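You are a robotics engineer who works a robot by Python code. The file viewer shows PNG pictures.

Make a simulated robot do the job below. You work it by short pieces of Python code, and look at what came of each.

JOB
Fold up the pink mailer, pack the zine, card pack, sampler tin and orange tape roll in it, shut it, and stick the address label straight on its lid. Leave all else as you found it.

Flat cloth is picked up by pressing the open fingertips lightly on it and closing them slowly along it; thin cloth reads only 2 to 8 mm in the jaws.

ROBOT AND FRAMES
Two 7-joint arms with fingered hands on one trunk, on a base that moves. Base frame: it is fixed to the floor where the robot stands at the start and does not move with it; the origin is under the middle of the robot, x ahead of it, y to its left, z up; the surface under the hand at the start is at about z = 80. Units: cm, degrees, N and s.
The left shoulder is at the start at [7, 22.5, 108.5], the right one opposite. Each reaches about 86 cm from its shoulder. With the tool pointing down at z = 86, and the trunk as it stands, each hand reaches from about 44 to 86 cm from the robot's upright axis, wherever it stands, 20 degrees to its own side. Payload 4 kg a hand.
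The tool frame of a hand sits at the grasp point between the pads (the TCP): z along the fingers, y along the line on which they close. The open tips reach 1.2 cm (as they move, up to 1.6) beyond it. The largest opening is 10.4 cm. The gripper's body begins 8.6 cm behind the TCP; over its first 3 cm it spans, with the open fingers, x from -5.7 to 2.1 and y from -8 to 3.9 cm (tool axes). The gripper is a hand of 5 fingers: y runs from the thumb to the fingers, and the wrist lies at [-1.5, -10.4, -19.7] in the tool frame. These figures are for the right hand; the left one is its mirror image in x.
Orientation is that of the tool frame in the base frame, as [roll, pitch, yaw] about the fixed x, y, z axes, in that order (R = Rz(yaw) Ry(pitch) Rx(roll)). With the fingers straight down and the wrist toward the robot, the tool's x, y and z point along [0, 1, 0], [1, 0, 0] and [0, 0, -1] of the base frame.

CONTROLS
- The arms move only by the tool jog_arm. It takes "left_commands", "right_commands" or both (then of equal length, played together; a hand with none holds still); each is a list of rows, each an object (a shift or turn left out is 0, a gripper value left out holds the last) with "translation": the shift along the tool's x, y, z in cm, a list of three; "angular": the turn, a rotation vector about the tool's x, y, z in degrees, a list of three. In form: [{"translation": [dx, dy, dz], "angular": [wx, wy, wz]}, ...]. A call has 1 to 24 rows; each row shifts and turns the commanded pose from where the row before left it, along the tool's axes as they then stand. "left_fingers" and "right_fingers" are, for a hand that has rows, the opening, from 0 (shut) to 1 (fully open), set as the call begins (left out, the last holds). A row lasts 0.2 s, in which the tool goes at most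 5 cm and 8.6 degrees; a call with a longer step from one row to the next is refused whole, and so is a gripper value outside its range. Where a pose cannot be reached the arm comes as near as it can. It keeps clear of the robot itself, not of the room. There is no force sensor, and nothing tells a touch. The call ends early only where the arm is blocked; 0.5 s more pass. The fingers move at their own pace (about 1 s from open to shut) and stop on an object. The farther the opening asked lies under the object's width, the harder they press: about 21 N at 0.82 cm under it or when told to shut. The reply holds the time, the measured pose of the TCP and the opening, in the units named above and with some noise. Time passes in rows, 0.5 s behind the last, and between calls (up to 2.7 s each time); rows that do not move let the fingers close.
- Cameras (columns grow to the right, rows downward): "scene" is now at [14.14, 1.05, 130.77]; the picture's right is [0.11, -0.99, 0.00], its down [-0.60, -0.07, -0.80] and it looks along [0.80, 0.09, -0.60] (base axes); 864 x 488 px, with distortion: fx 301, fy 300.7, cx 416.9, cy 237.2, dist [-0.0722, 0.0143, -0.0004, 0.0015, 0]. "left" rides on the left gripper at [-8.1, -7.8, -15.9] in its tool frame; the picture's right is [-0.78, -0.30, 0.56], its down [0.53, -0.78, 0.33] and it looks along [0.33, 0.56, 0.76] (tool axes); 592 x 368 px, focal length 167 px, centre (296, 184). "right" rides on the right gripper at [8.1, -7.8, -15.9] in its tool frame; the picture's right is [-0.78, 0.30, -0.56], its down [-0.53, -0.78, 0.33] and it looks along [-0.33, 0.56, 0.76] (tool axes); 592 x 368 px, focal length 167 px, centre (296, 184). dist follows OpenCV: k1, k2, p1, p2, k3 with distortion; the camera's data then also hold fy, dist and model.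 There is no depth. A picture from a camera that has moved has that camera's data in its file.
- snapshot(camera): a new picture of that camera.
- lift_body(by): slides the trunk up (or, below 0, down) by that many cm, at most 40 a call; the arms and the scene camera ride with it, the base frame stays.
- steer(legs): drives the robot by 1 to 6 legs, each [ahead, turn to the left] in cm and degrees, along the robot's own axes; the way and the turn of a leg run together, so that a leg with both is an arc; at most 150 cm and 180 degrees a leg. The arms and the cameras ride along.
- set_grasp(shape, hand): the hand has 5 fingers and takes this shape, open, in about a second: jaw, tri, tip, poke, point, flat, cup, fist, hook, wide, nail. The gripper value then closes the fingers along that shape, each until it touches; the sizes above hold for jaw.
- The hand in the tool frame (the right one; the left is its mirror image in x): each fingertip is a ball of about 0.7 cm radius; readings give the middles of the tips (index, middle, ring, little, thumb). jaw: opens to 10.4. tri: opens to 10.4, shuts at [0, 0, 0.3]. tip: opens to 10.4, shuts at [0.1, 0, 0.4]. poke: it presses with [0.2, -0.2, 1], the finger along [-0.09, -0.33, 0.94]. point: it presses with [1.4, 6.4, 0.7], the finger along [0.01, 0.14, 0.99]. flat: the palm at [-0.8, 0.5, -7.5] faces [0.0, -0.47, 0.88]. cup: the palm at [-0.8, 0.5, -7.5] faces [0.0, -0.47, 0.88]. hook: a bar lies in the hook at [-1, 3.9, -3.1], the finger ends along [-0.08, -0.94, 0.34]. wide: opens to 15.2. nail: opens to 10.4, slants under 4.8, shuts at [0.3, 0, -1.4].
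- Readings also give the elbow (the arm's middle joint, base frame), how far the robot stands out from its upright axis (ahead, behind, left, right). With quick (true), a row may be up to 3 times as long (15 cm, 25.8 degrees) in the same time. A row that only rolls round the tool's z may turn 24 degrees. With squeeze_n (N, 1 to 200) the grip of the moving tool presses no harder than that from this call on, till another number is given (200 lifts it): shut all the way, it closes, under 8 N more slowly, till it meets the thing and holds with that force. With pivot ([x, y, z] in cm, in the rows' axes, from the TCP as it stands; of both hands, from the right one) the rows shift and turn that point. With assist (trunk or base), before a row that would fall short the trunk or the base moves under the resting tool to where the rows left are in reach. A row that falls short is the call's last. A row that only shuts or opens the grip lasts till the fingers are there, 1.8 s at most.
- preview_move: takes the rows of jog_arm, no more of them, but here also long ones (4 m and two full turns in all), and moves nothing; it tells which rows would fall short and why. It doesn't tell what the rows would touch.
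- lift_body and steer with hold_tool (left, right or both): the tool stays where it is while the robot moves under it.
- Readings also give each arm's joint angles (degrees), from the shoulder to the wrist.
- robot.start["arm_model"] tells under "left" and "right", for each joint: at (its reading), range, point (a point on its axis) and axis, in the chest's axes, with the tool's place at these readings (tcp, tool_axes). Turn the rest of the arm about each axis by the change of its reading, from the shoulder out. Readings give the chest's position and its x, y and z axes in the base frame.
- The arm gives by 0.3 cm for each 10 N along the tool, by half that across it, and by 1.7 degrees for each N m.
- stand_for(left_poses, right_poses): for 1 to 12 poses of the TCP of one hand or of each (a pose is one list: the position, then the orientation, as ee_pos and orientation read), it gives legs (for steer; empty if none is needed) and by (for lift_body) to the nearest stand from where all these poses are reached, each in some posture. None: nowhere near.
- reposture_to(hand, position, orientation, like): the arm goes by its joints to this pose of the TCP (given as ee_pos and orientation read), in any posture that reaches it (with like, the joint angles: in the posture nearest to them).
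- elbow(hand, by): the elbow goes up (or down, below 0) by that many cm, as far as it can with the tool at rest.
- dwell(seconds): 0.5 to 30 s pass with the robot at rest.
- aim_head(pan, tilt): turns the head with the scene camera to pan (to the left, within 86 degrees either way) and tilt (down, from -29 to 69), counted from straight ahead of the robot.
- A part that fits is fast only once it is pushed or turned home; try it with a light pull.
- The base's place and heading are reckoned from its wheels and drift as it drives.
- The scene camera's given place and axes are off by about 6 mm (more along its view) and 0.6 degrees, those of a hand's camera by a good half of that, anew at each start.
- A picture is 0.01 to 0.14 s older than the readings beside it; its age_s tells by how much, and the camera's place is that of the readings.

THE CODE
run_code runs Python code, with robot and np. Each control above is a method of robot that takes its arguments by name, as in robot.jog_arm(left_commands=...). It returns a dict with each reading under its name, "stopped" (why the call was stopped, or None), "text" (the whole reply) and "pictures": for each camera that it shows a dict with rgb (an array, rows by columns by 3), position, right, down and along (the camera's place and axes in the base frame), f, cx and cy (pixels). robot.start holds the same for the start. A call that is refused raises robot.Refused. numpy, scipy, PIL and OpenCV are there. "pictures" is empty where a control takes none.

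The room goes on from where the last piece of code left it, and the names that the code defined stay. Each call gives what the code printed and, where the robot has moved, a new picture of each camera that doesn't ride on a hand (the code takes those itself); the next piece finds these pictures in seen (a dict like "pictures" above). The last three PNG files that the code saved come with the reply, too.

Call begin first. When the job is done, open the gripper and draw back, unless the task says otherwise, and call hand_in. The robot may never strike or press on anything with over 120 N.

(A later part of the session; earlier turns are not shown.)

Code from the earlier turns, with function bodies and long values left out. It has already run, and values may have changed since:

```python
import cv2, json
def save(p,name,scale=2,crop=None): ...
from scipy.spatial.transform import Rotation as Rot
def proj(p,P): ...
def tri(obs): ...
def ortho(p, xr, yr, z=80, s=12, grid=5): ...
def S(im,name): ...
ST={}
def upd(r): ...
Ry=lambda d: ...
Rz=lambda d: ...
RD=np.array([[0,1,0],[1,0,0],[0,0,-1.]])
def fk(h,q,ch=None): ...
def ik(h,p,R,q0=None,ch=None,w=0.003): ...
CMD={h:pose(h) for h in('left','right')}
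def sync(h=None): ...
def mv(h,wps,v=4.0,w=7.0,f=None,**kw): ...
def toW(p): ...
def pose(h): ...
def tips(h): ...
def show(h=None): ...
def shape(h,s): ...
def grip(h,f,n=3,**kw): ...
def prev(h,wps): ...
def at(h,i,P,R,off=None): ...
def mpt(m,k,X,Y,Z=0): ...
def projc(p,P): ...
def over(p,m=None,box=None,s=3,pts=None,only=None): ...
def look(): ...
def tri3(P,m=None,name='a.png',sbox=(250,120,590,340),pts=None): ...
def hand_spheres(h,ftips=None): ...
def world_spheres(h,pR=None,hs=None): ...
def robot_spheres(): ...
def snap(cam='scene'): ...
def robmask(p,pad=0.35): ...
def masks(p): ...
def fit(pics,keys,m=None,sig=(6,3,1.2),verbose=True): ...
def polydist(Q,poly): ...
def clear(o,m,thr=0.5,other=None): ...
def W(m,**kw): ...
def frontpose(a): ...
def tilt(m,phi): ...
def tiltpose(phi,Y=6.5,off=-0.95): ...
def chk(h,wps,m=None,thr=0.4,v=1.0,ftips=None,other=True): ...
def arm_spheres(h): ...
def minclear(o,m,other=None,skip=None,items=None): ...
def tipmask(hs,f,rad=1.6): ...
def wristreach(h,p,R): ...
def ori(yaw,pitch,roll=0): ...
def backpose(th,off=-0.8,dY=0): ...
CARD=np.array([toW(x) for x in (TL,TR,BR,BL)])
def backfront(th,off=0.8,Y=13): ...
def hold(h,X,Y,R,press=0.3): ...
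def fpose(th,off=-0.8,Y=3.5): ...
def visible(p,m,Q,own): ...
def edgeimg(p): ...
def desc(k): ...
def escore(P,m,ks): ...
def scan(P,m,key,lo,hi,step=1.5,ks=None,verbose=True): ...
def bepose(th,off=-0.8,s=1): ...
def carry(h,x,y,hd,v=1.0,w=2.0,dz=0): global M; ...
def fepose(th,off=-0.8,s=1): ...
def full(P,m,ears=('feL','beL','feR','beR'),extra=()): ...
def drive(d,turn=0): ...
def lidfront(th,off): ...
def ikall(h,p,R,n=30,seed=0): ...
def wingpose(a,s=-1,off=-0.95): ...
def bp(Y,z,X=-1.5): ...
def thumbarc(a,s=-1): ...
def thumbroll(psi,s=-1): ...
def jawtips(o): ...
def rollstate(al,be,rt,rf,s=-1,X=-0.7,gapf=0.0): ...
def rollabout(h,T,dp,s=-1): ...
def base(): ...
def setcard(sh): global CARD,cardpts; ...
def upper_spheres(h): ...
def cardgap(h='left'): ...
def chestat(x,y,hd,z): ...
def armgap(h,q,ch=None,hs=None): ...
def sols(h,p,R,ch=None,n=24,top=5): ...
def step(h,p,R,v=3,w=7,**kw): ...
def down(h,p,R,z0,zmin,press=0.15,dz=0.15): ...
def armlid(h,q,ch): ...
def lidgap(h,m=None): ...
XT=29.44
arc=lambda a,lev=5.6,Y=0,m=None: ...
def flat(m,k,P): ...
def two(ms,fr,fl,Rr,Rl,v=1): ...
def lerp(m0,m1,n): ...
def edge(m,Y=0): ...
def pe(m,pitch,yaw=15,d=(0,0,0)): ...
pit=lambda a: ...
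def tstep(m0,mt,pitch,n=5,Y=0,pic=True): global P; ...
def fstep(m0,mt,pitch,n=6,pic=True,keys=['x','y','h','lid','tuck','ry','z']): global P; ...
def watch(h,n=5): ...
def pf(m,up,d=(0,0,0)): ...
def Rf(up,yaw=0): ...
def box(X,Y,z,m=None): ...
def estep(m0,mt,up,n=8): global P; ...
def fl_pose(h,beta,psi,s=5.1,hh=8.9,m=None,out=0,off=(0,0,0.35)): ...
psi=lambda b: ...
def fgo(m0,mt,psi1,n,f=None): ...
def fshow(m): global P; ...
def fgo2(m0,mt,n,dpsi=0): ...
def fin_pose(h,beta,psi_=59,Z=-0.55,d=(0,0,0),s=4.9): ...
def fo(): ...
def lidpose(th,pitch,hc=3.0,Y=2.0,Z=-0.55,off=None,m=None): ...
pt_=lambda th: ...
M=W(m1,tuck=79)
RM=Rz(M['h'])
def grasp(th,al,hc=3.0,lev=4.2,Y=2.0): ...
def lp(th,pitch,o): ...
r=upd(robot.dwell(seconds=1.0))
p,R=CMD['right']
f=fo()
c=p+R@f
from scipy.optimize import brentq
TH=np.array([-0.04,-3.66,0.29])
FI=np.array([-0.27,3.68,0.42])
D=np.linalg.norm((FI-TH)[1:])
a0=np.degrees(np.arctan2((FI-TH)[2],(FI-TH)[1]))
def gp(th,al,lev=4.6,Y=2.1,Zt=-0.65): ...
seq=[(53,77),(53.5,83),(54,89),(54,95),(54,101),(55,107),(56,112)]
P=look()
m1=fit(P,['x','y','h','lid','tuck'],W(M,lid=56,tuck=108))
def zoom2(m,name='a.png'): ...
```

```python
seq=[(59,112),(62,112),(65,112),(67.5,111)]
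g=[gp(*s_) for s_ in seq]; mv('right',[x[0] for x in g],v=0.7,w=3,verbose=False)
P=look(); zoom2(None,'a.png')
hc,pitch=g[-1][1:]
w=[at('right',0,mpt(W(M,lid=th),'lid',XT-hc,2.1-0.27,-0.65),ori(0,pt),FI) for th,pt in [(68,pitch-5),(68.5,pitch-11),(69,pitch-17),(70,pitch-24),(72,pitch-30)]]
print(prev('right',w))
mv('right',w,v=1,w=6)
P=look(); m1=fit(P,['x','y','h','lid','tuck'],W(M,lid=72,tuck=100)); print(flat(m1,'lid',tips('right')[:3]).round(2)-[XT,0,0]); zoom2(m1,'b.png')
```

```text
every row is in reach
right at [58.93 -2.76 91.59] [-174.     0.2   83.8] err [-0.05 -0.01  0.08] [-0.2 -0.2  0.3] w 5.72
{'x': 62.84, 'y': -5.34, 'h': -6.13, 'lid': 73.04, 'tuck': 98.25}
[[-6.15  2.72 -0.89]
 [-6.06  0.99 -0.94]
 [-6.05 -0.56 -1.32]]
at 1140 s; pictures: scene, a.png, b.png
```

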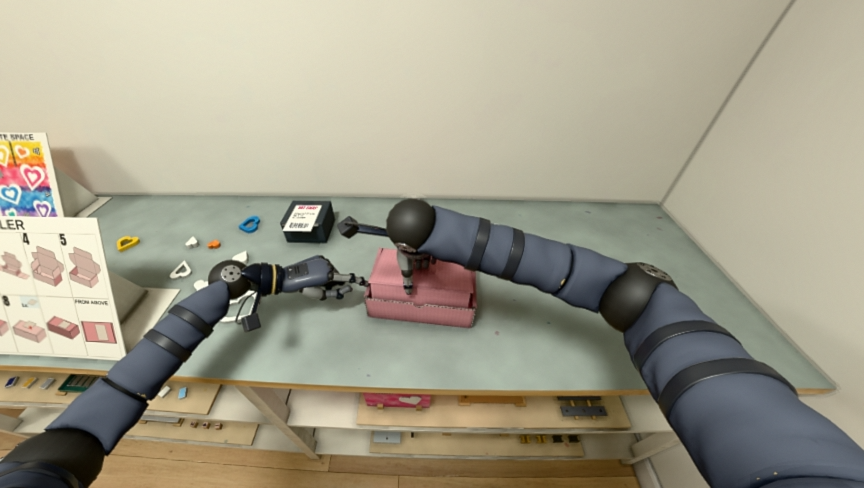

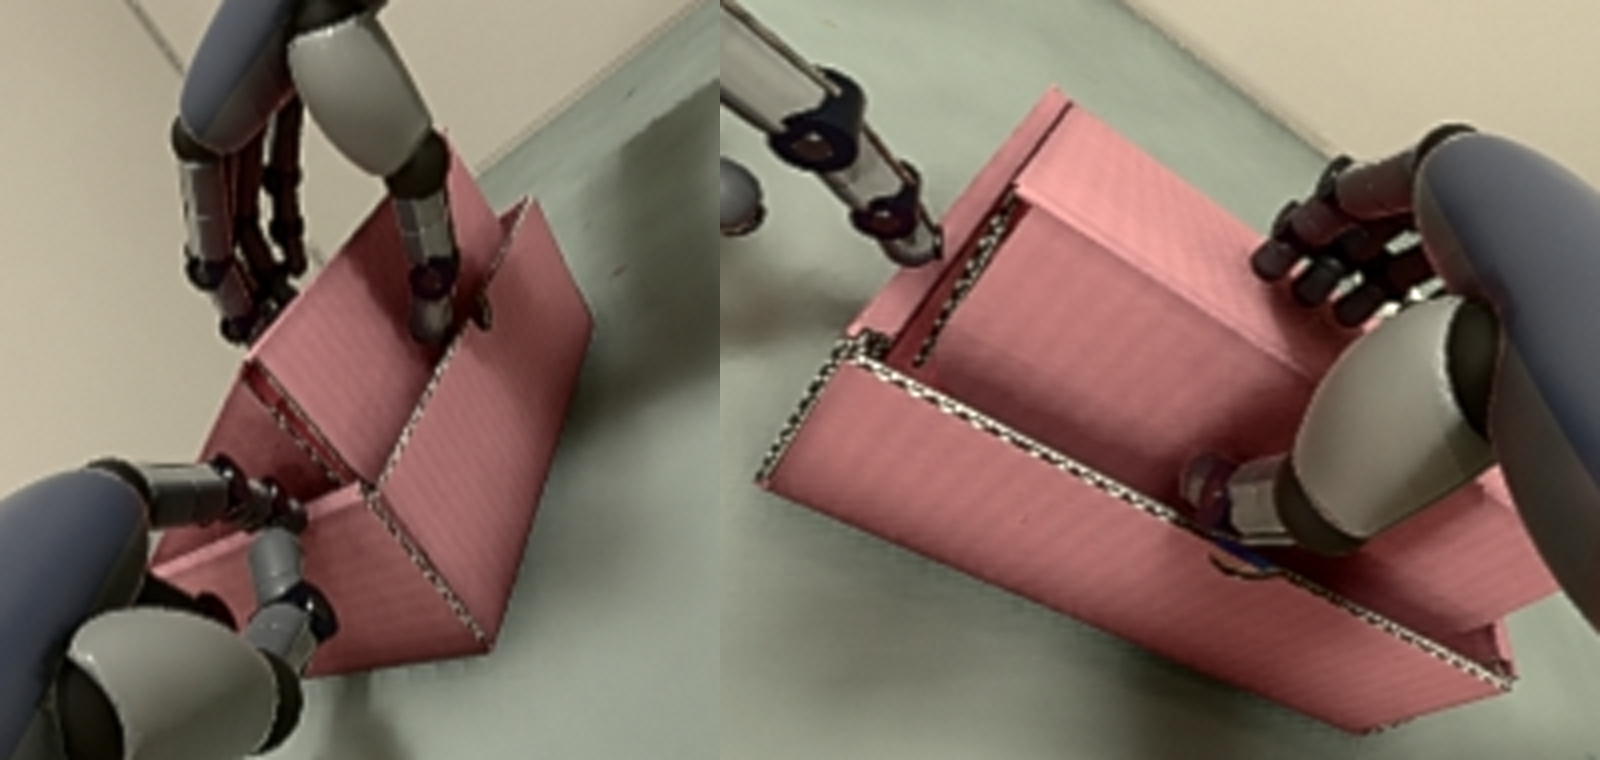

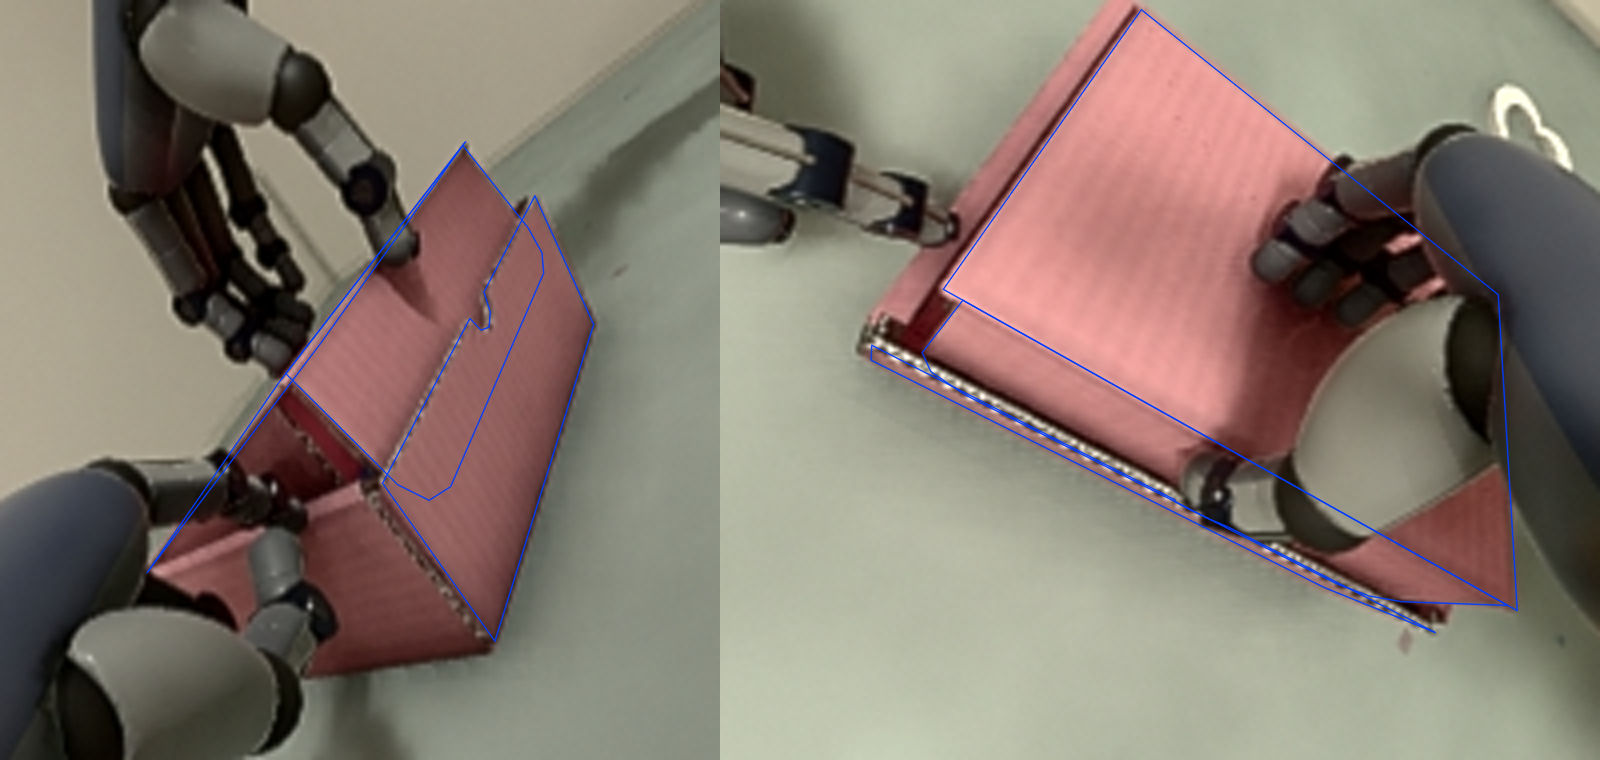

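```python
p,R=CMD['left']; mv('left',[(p+[0,0.3,2.0],R),(p+[-1,5,4],R)],v=1.2,verbose=False)
def lidp(th,pt=-9,hc=6.2,Z=-0.65): return at('right',0,mpt(W(M,lid=th),'lid',XT-hc,1.83,Z),ori(0,pt),FI)
for th in (76,80,84,87,89,91,93):
    mv('right',[lidp(th)],v=0.6,w=3,verbose=False); p,R=pose('right'); print(th,(p-CMD['right'][0]).round(2),tips('right')[:2,2].round(2),np.degrees(Rot.from_matrix(R@CMD['right'][1].T).as_rotvec()).round(1))
P=look(); m1=fit(P,['x','y','h','lid'],W(M,lid=89,tuck=90)); tri3(P,None,'a.png',sbox=(330,210,520,350))
```

```text
76 [-0.01  0.06 -0.03] [90.21 90.26] [-0.2 -0.1  0.2]
80 [ 0.17 -0.15  0.01] [89.68 89.7 ] [-0.1 -0.1  0.2]
84 [-0.02 -0.13  0.05] [89.09 89.11] [-0.2 -0.2  0.2]
87 [-0.03 -0.05 -0.15] [88.45 88.48] [-0.2 -0.1  0.2]
89 [ 0.1  -0.08  0.03] [88.33 88.36] [-0.1 -0.2  0.2]
91 [ 0.17 -0.07  0.28] [88.38 88.34] [ 0.  -0.5  0.1]
93 [0.23 0.07 0.45] [88.28 88.23] [ 0.1 -0.9  0.1]
{'x': 62.87, 'y': -5.23, 'h': -6.23, 'lid': 85.69}
at 1146 s; pictures: scene, a.png
```

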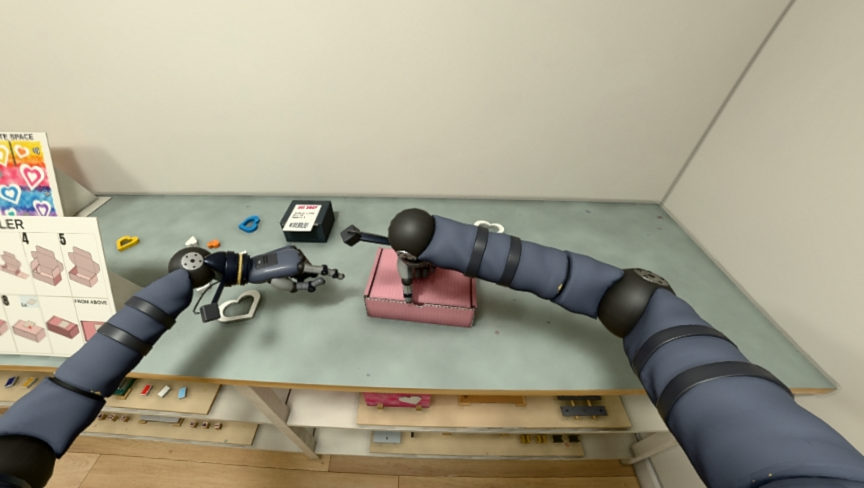

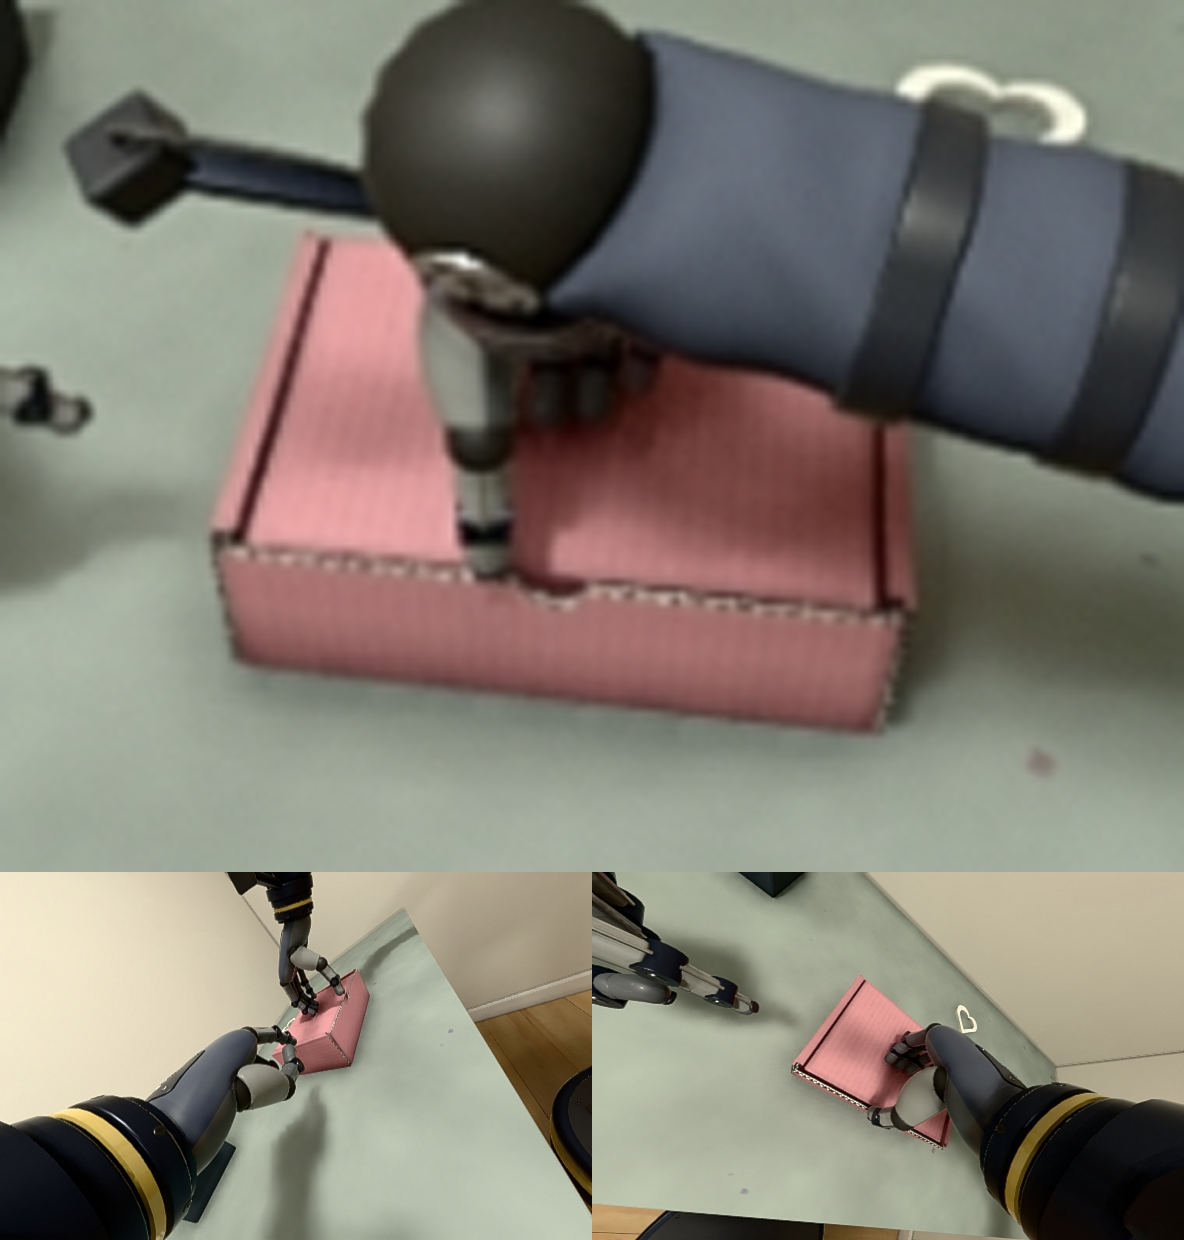

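```python
p,R=CMD['right']; mv('right',[(p-[0,0,0.5],R)],v=0.3); print(tips('right')[:3,2].round(2))
upd(robot.dwell(seconds=12)); print(tips('right')[:3,2].round(2))
c0=snap('left')
mv('right',[(p+[0,0,1.5],R)],v=0.3,verbose=False); mv('right',[(p+[0,0,7],R),(p+[-2,-16,12],ori(15,5))],v=2)
upd(robot.dwell(seconds=3))
P=look(); tri3(P,None,'a.png',sbox=(330,210,520,350))
S(np.hstack([over(c,None,(260,80,390,220),5) for c in (c0,P[1])]),'b.png')
```

```text
right at [58.52 -2.72 89.18] [-172.5   -0.3   83.4] err [ 0.15 -0.04  1.  ] [ 0.1 -1.5 -0.1] w 5.59
[88.34 88.24 88.72]
[88.26 88.28 88.69]
right at [ 56.25 -18.7  100.78] [175.    0.4  98.4] err [-0.12 -0.02  0.1 ] [-0.4 -0.1 -0.1] w 5.74
at 1167 s; pictures: scene, a.png, b.png
```

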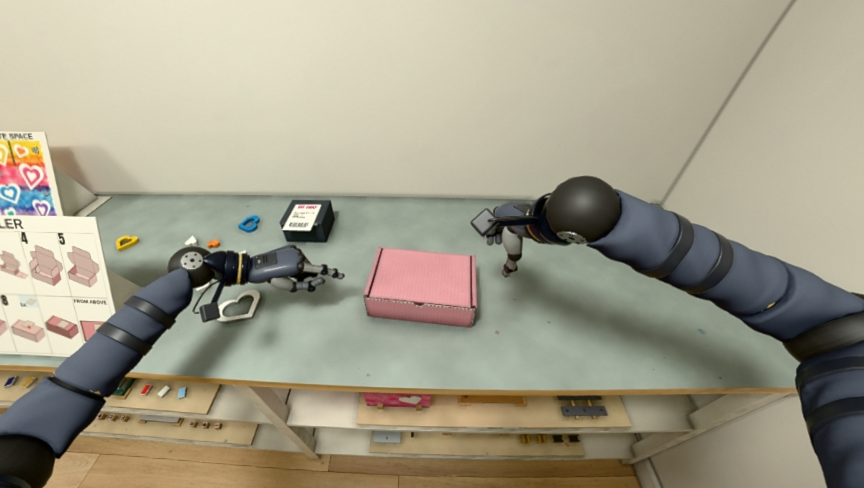

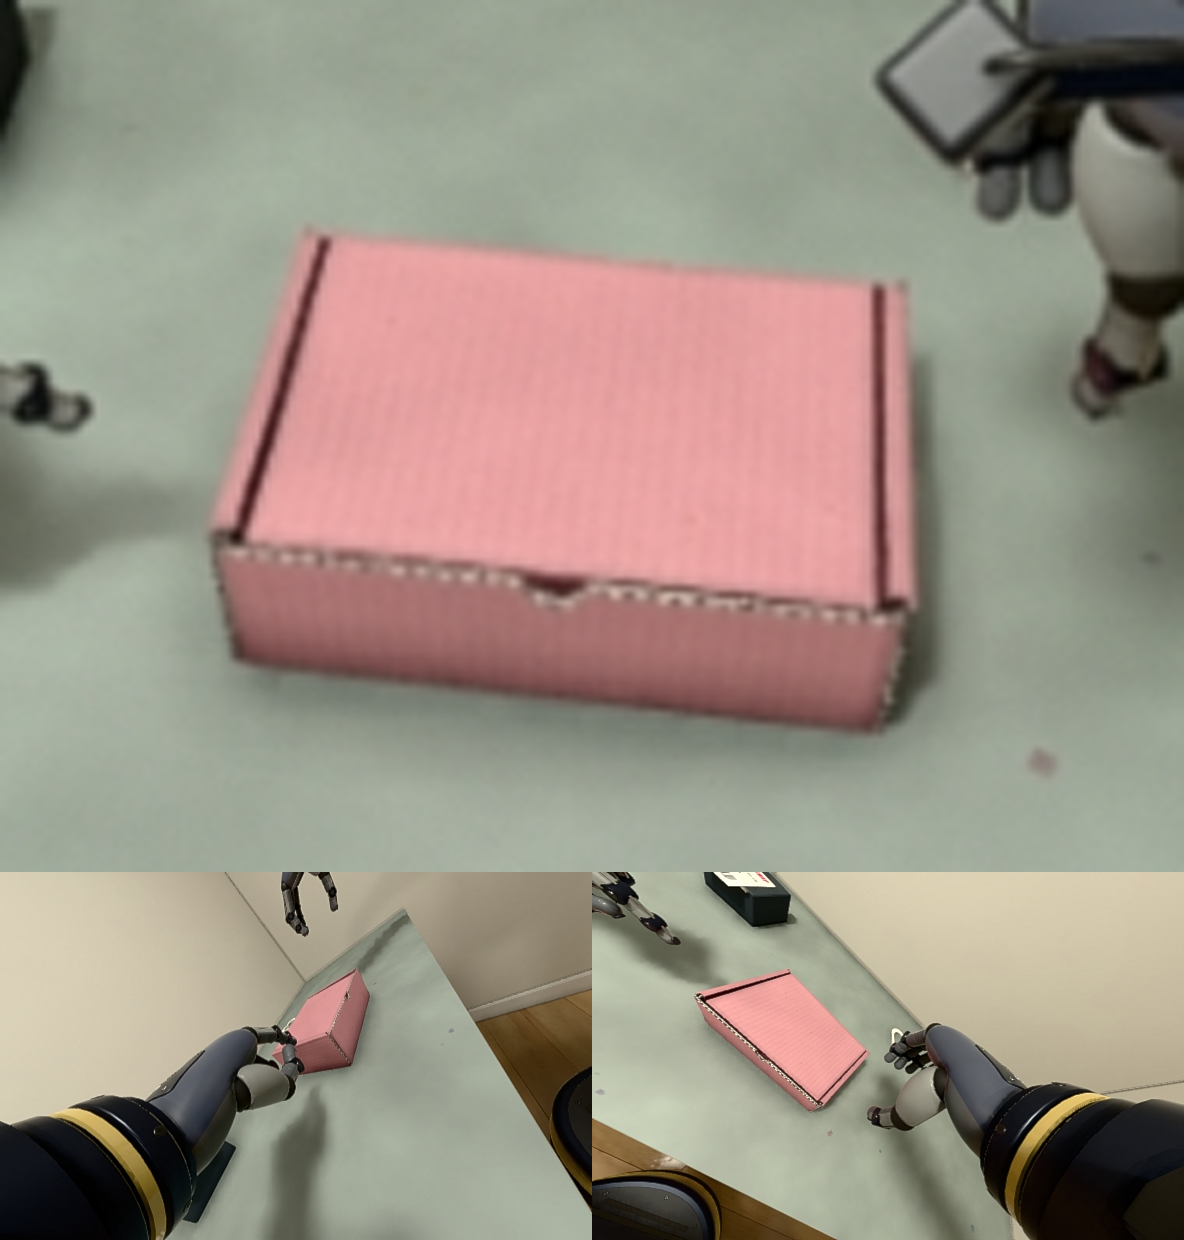

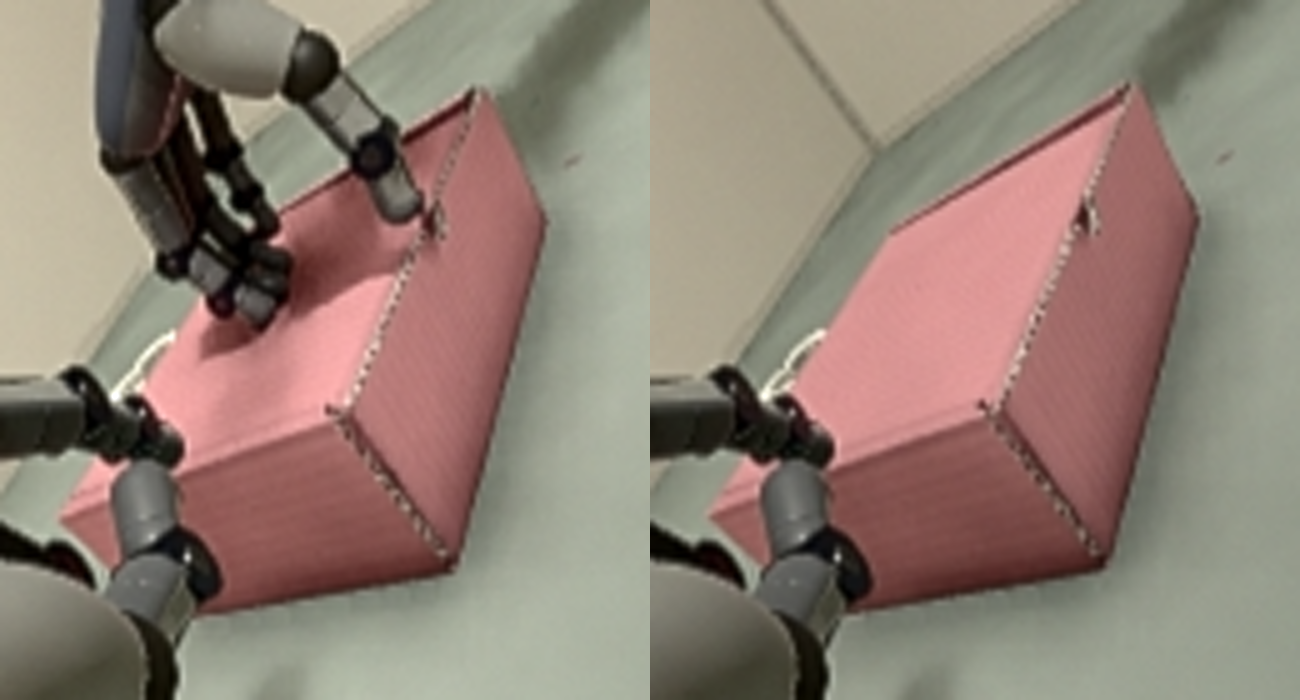

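```python
M=W(M,lid=89,tuck=90); M=fit(P,['x','y','h'],M); RM=Rz(M['h'])
p,R=CMD['left']; ok=step('left',[60,22,97],Rz(-35)@Ry(-35)@RD)
shape('left','tri'); sync('left'); grip('left',0.3,4,verbose=False)
l1=snap('left')
ok=step('left',[72,32,95],Rz(-20)@Ry(-40)@RD); l2=snap('left')
upd(robot.aim_head(pan=25,tilt=35)); s1=snap('scene')
save(l1,'a.png',2); save(l2,'b.png',2); save(s1,'c.png',3,crop=(100,150,560,420))
```

```text
{'x': 62.81, 'y': -5.17, 'h': -6.19}
left [59.94 21.96 97.08] [145.1   0.   55.2] w 9.59 point q [  17.    61.9  -20.   111.9 -101.7   27.8  165.9] elb [ 16.59  47.47 103.31]
   gap 21.3
left [71.77 31.96 95.08] [139.9   0.1  69.9] w 2.94 tri q [ 28.7  49.9 -21.2  84.6 -98.3  24.4 151.9] elb [22.28 43.39 99.98]
   gap 11.7
at 1175 s; pictures: scene, a.png, b.png, c.png
```

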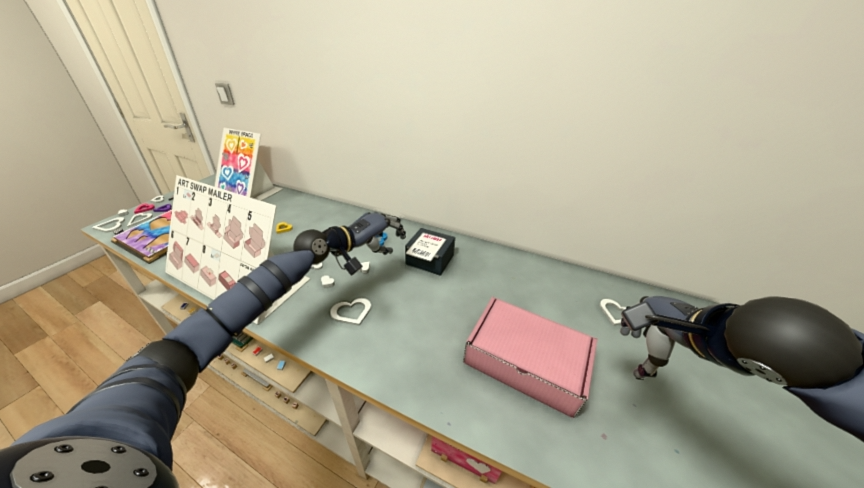

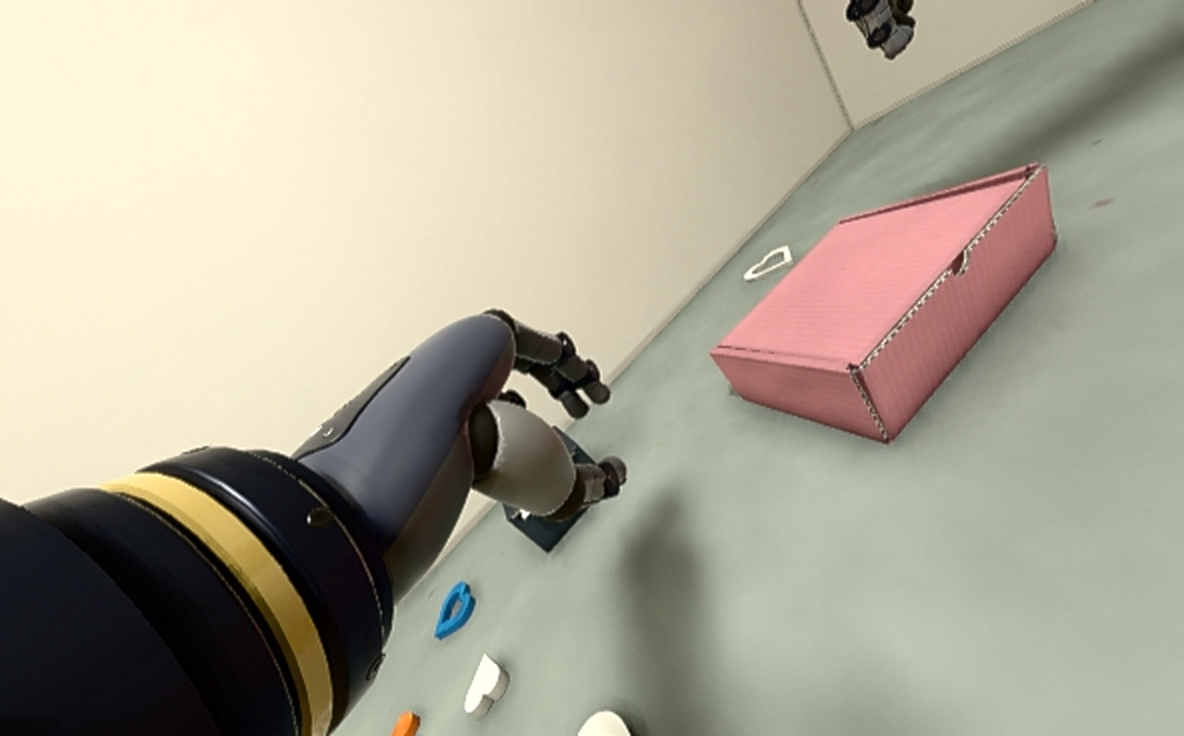

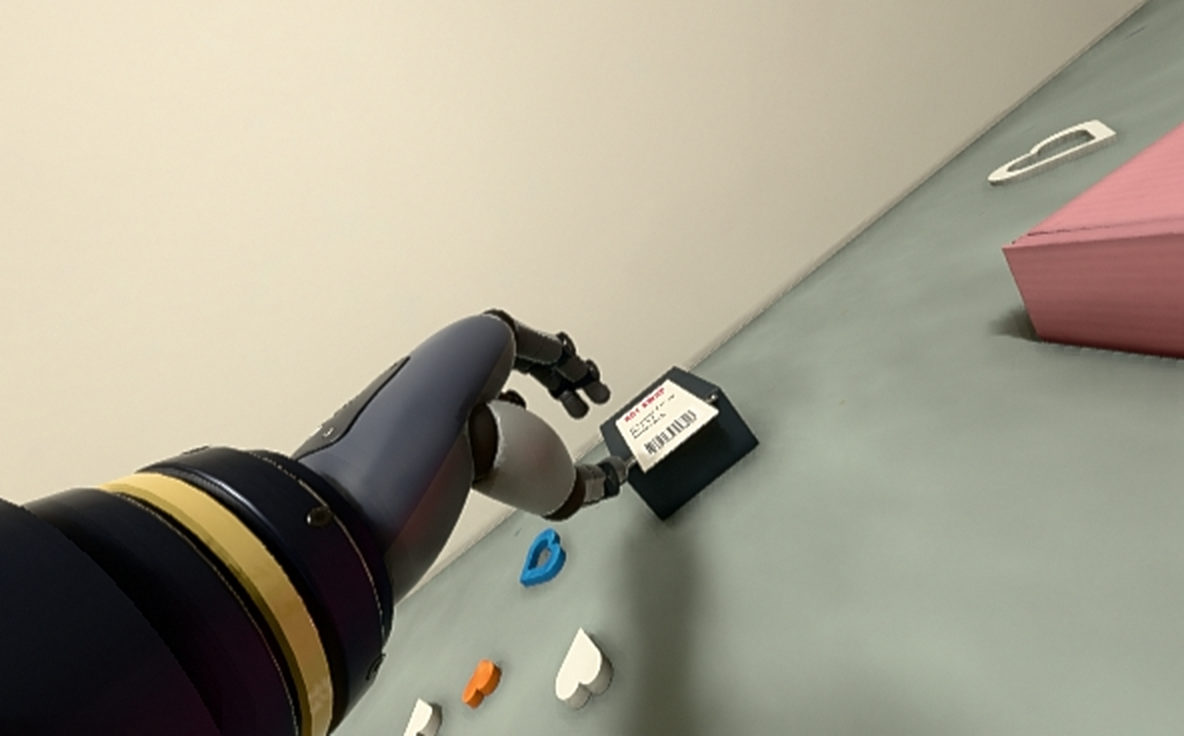

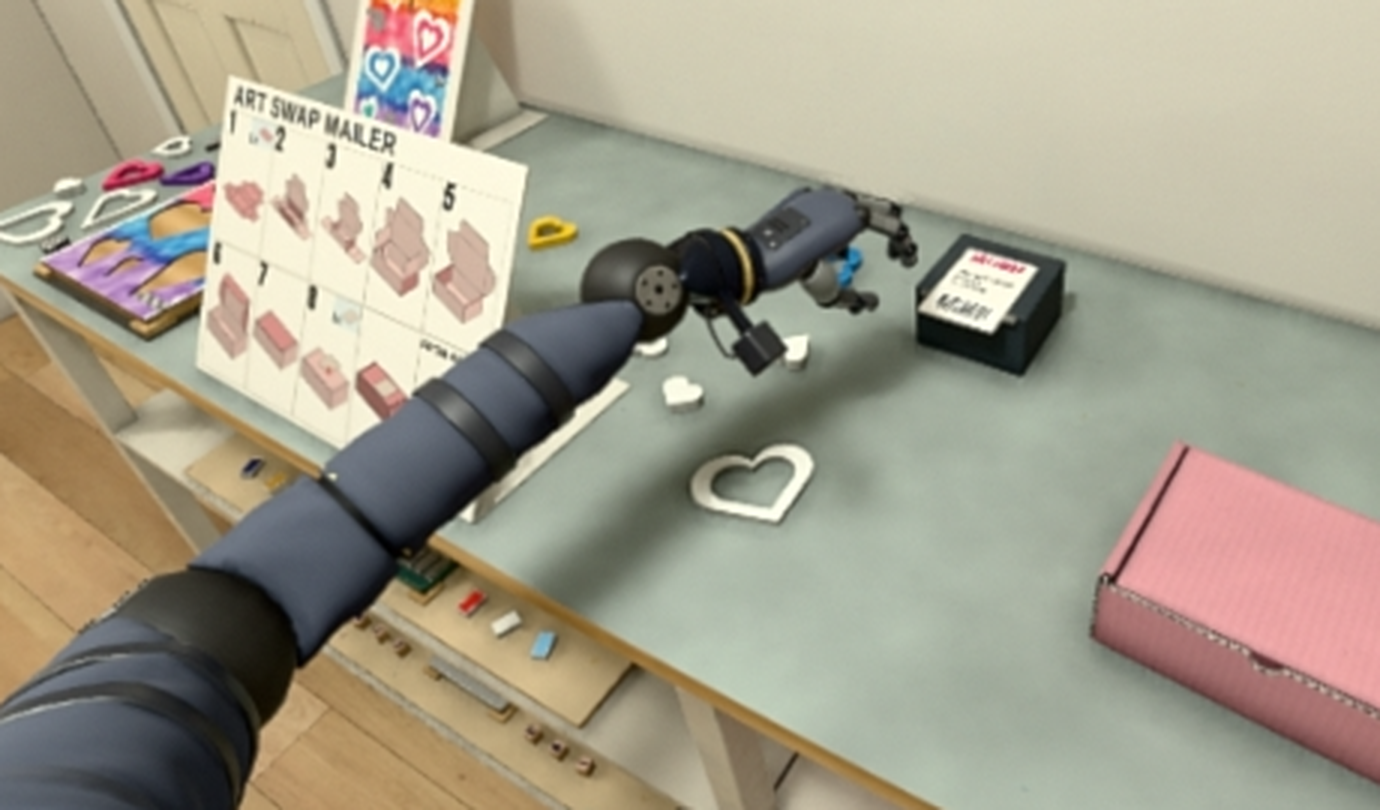

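```python
L=[l2]
for p,R in [([84,37,96],Rz(-20)@Ry(-30)@RD),([90,40,96],Rz(-10)@Ry(-12)@RD),([82,38,90],Rz(-40)@Ry(-35)@RD)]:
    q,e=ik('left',np.array(p,float),R); print(q.round(),round(e,2),armgap('left',q))
    if e<0.1 and armgap('left',q)[0]>4 and step('left',p,R): L.append(snap('left'))
for i,p in enumerate(L[1:]): save(p,'abc'[i]+'.png',2)
```

```text
[ 66.  30. -24.  29. -94.  44. 121.] 0.01 (7.8, 19.8)
left [83.93 37.08 96.22] [149.8  -0.2  69.8] w 2.97 tri q [ 66.2  31.1 -26.9  28.8 -90.8  43.6 120.8] elb [ 36.99  35.09 108.3 ]
   gap 7.7
[  82.   22.  -48.    7. -101.   41.  139.] 5.65 (13.7, 17.7)
[ 69.  29. -25.   7. -70.  61.  84.] 3.8 (4.1, 24.8)
at 1177 s; pictures: scene, a.png
```

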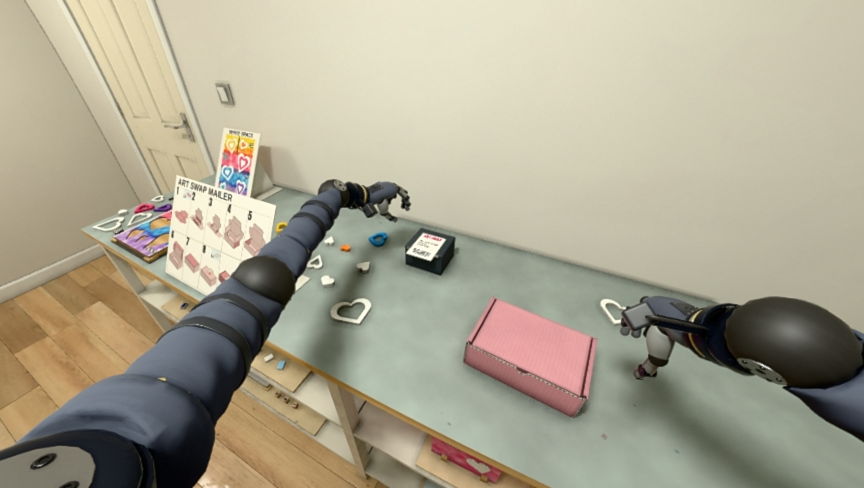

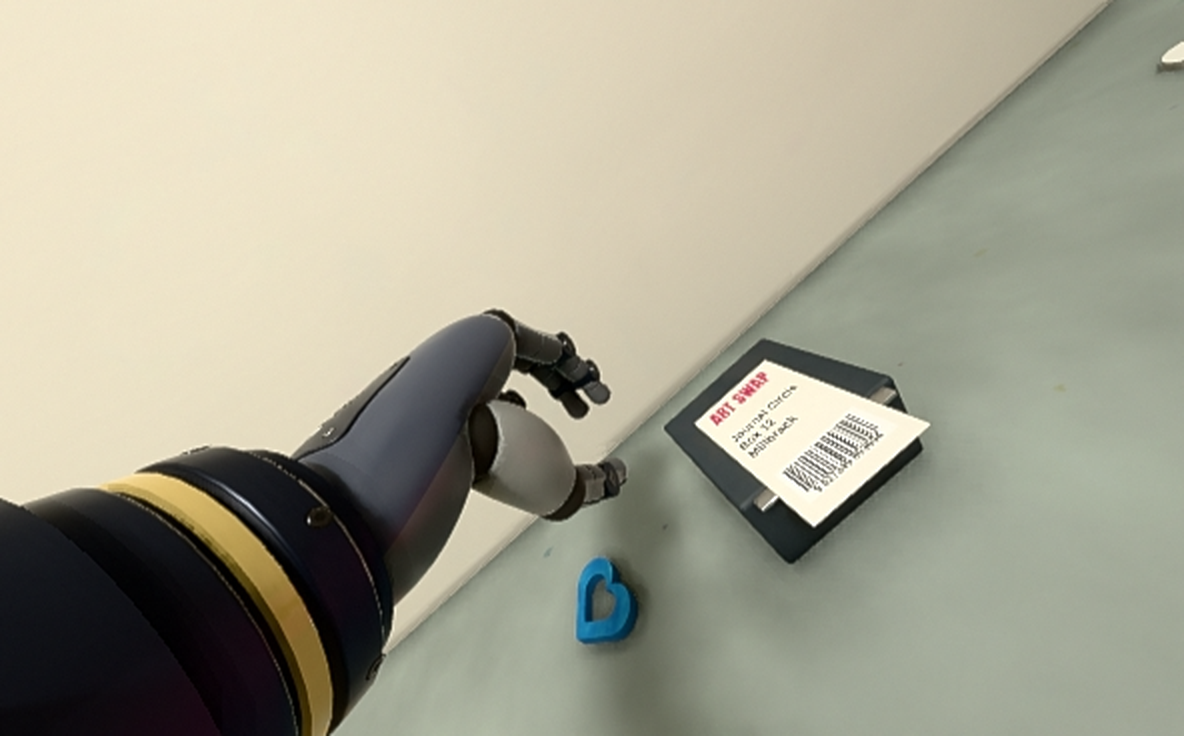

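```python
def quad(p,c0,w=2.5,sign=1):
    g=p['rgb'].astype(np.float32); g=g.min(2) if sign==2 else g.mean(2); c0=np.array(c0,float); ctr=c0.mean(0); lines=[]
    from scipy.ndimage import map_coordinates
    for i in range(4):
        a,b=c0[i],c0[(i+1)%4]; d=(b-a)/np.linalg.norm(b-a); n=np.array([d[1],-d[0]]); n*=np.sign(n@((a+b)/2-ctr)); pts=[]
        for t in np.linspace(0.12,0.88,20):
            s=np.linspace(-w,w,41); q=a+(b-a)*t+s[:,None]*n; v=map_coordinates(g,[q[:,1],q[:,0]],order=3,prefilter=False); dv=np.maximum(-np.gradient(v),0); dv=np.maximum(dv-0.5*dv.max(),0)
            if dv.sum()>0: pts.append(a+(b-a)*t+n*(dv*s).sum()/dv.sum())
        vx,vy,x0,y0=cv2.fitLine(np.array(pts,np.float32),cv2.DIST_HUBER,0.3,0.01,0.01).ravel(); lines.append((np.array([x0,y0]),np.array([vx,vy])))
    out=[]
    for i in range(4):
        (a,d),(b,e)=lines[i-1],lines[i]; t=np.linalg.solve(np.array([d,-e]).T,b-a); out.append(a+d*t[0])
    return np.array(out)
q1=quad(L[1],np.array([(694,421),(765,359),(929,425),(815,527)])/2-0.25); q0=quad(L[0],np.array([(615,425),(667,379),(719,411),(644,471)])/2-0.25)
qs=quad(s1,np.array([(968,246),(1039,268),(991,334),(918,308)])/3+[100,150]-0.33,w=1.8)
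LC=[]
for i in range(4):
    X,res=tri([(L[1],*q1[i]),(L[0],*q0[i]),(s1,*qs[i])]); LC.append(X); print(X.round(2),res.round(2))
LC=np.array(LC); print([np.linalg.norm(LC[i]-LC[(i+1)%4]).round(2) for i in range(4)])
zz=LC[:,2].mean(); S(np.hstack([ortho(p,(78,100),(18,40),zz,30,1) for p in (L[1],L[0])]),'a.png')
```

```text
[88.96 31.76 87.85] [0.05 0.05 0.04]
[89.02 24.04 87.76] [0.07 0.09 0.05]
[77.51 24.16 87.63] [0.06 0.07 0.1 ]
[77.47 31.88 87.7 ] [0.09 0.06 0.13]
[np.float64(7.73), np.float64(11.51), np.float64(7.72), np.float64(11.49)]
at 1177 s; pictures: a.png
```

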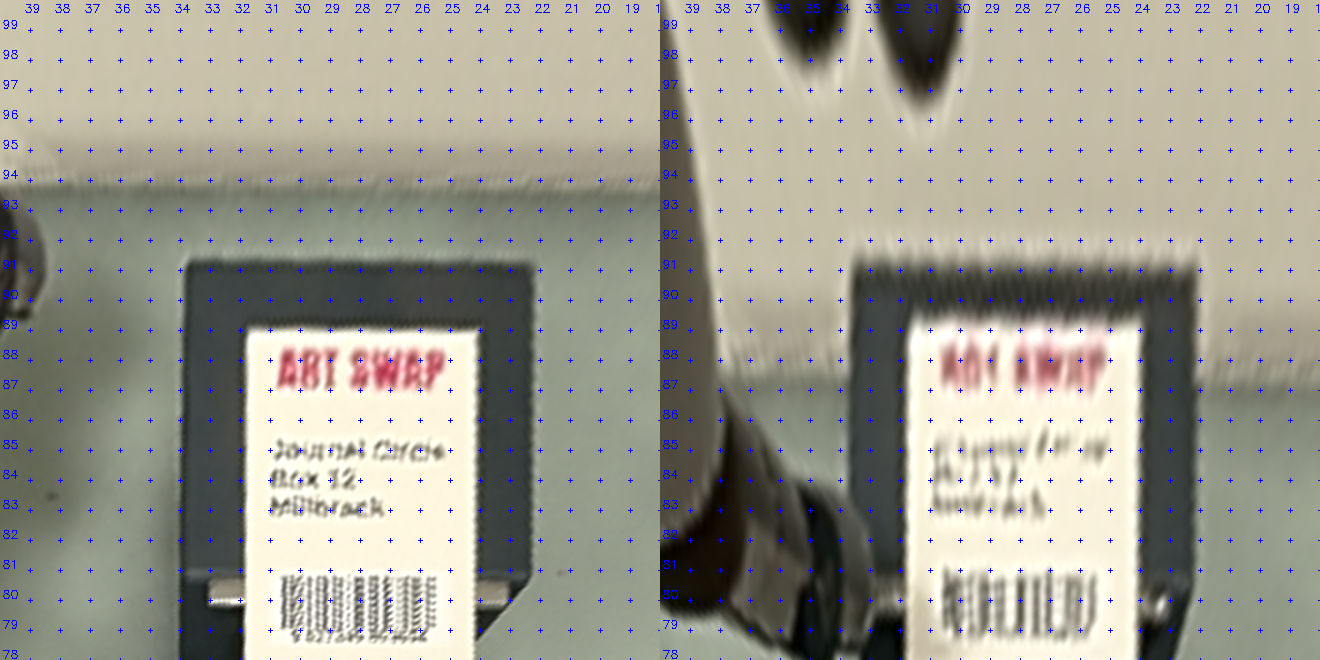

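```python
Rl=Rz(-0.6)@Ry(-60)@RD; PO=np.array([0,0,0.35])
g0=np.array([78.5,28.0,87.66])
pl=mpt(M,'base',-4.7,-1.7,10); Rb=RM@Ry(-60)@RD
print(M)
for nm,p,R in [('pre',g0-[6,0,0],Rl),('grasp',g0,Rl),('up',g0+[0,0,8],Rl),('lid',pl,Rb)]:
    q,e=ik('left',p,R); print(nm,q.round(),round(e,2),fk('left',q)[2][3].round(),armgap('left',q))
    for s_ in sols('left',p,R,n=12,top=2): print('     ',s_)
print(prev('left',[([72,32,96],Rz(-10)@Ry(-45)@RD),(g0-[7,0,-3],Rl),(g0-[6,0,0],Rl),(g0,Rl),(g0+[0,0,8],Rl),([66,10,96],Rb),(pl,Rb)]))
```

```text
{'x': 62.81061684371232, 'y': -5.16580929789631, 'h': -6.19420160277017, 'z': 80.15, 'rx': 0, 'ry': 0, 'front': 86, 'back': 90.43548229005266, 'lid': 89, 'tuck': 90, 'feL': 90, 'beL': 90, 'oL': 88.56333788914401, 'sL': 90, 'iL': 90, 'dL': 94.2924037103314, 'feR': 90, 'beR': 90, 'oR': 87.69215996971505, 'sR': 90, 'iR': 90, 'dR': 95.5749398237466}
pre [ 14.   7.  11.  82. -84.  13.  90.] 0.01 [20. 23. 87.] (21.4, 32.6)
      (46, [13.0, 23.0, -9.0, 82.0, 63.0, 6.0, -40.0], [19.0, 31.0, 89.0], (21.3, 32.6))
      (43, [13.0, 20.0, -5.0, 82.0, 39.0, 3.0, -18.0], [19.0, 30.0, 88.0], (21.4, 32.6))
grasp [  29.   30.  -30.   67. -103.  -17.  142.] 0.0 [26. 34. 94.] (20.0, 26.6)
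      (48, [27.0, 25.0, -21.0, 67.0, 60.0, 12.0, -29.0], [25.0, 32.0, 92.0], (20.6, 26.6))
      (44, [25.0, 21.0, -14.0, 67.0, 38.0, 9.0, -13.0], [25.0, 30.0, 91.0], (21.1, 26.6))
up [ 33.  37. -33.  79. -59. -18. 103.] 0.01 [26. 38. 96.] (19.7, 26.6)
      (55, [42.0, 44.0, -52.0, 79.0, -60.0, -27.0, 117.0], [27.0, 41.0, 101.0], (18.8, 26.6))
      (51, [28.0, 28.0, -17.0, 79.0, -40.0, -9.0, 71.0], [26.0, 34.0, 93.0], (20.8, 26.6))
lid [ -4.  -7. -34. 104. -85. -25.  72.] 0.01 [10. 14. 85.] (49.3, 47.1)
      (40, [31.0, 19.0, -77.0, 104.0, -62.0, -69.0, 90.0], [27.0, 27.0, 91.0], (29.2, 47.1))
      (37, [19.0, 14.0, -62.0, 104.0, -69.0, -57.0, 83.0], [22.0, 25.0, 88.0], (33.4, 47.1))
every row is in reach
at 1177 s; pictures: scene
```

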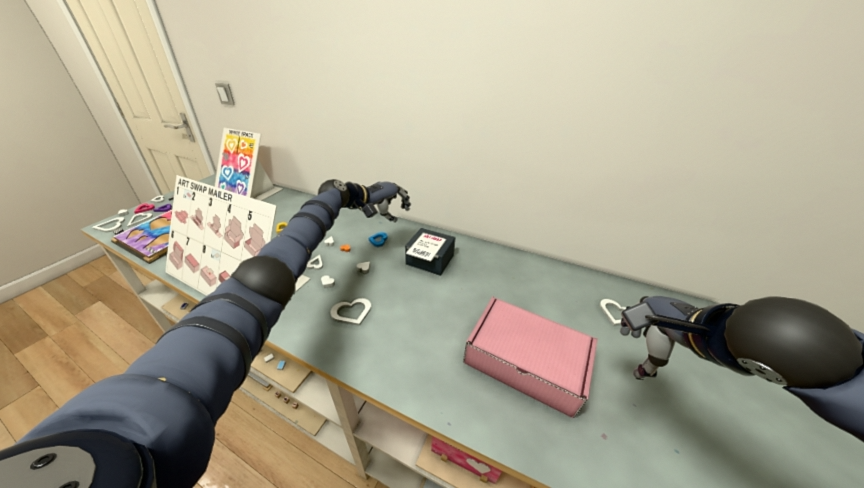

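```python
ok=step('left',[66,30,104],Rz(-15)@Ry(-25)@RD)
for p,R in [([44,48,108],Rz(20)@Ry(-10)@RD),([41,66,101],Rz(30)@Ry(-15)@RD)]:
    q,e=ik('left',np.array(p,float),R); print(q.round(),round(e,2),armgap('left',q),prev('left',[(p,R)])[:90])
upd(robot.aim_head(pan=50,tilt=42)); s2=snap('scene')
def cardview(p,s=30):
    a=np.linspace(1,0,int(30*s)); b=np.linspace(1,0,int(40*s)); Bq,Aq=np.meshgrid(b,a)
    X=CARD[2]+(CARD[1]-CARD[2])*Aq[...,None]+(CARD[3]-CARD[2])*Bq[...,None]
    uv=proj(p,X.reshape(-1,3)).reshape(Aq.shape+(2,)).astype(np.float32); return cv2.remap(p['rgb'],uv[...,0],uv[...,1],cv2.INTER_CUBIC)
save(s2,'a.png',4,crop=(270,150,520,350))
```

```text
left [ 65.94  30.24 104.08] [154.6  -0.2  75. ] w 2.97 tri q [  32.4   33.3    4.5  104.3 -133.5   74.9  172.9] elb [26.71 37.09 96.31]
   gap 19.4
[  25.   31.   45.  123. -150.  112.  169.] 3.76 (11.7, 58.2) left hand would fall short: row 1 (row 1: joint 6, 7 at its end (1 is at the shoulder); sh
[  10.   42.   59.   99. -144.   90.  164.] 0.0 (11.2, 62.4) every row is in reach
at 1180 s; pictures: scene, a.png
```

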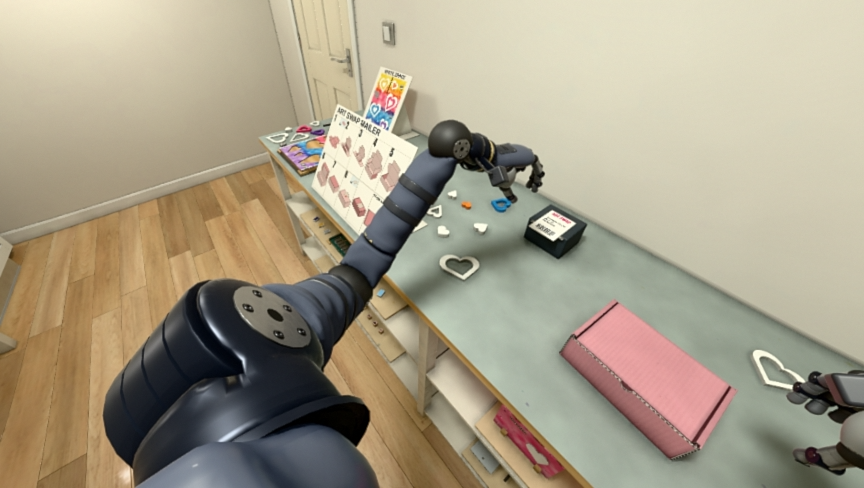

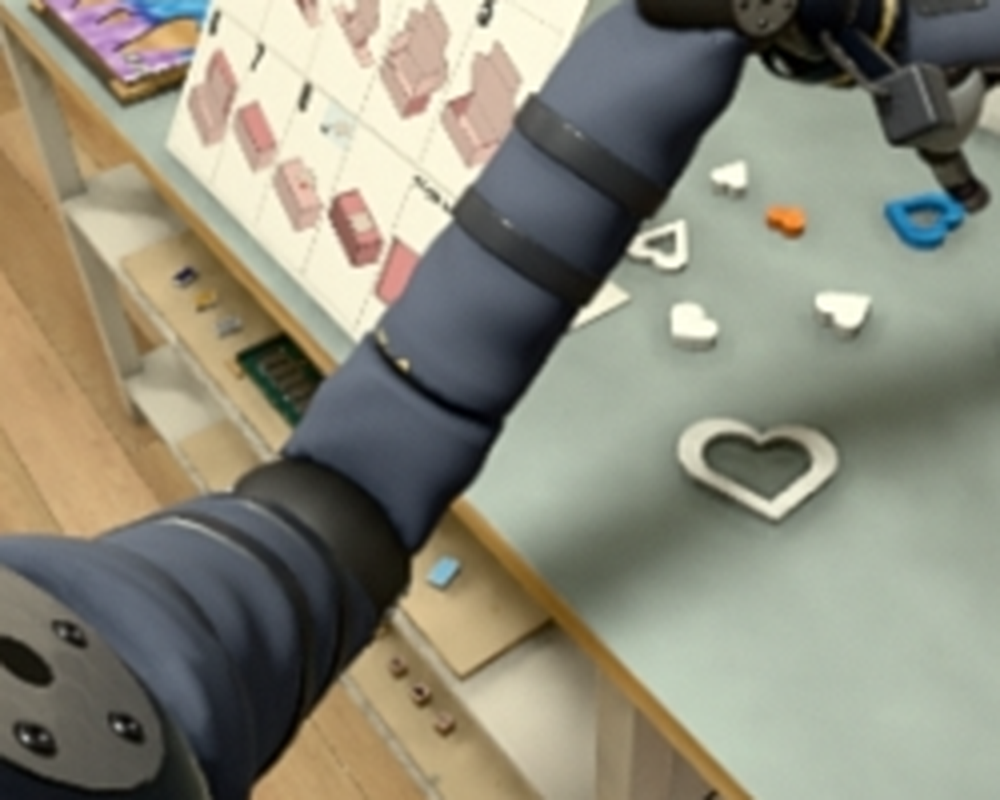

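```python
upd(robot.aim_head(pan=12,tilt=38))
grip('left',0.2,3,verbose=False)
w=[([71,29,96],Rz(-8)@Ry(-45)@RD),(g0-[6,0,-3],Rl)]
t=prev('left',w+[(g0-[5,0,0],Rl),(g0,Rl),(g0+[0,0,8],Rl),([66,10,96],Rb),(pl,Rb)]); print(t)
if 'short' not in t:
    mv('left',w,v=2.5,w=5); show('left')
    ez=toW(ST['left_elbow'])[2]
    if ez<97: upd(robot.elbow(hand='left',by=float(100-ez))); show('left')
    step('left',g0-[4,0,0]-Rl@PO,Rl,v=1.5); print(tips('left')[[0,1,4]].round(2),clear(np.vstack([world_spheres('left'),arm_spheres('left')]),M,6))
    l3=snap('left'); save(l3,'a.png',2)
```

```text
left hand would fall short: row 7 (row 7: the arm would meet the robot's body; short by 19.0 cm and 0.0 degrees; another posture of the arm reaches the last pose; with assist the robot looks for a place from which the rows are in reach)
at 1183 s; pictures: scene
```

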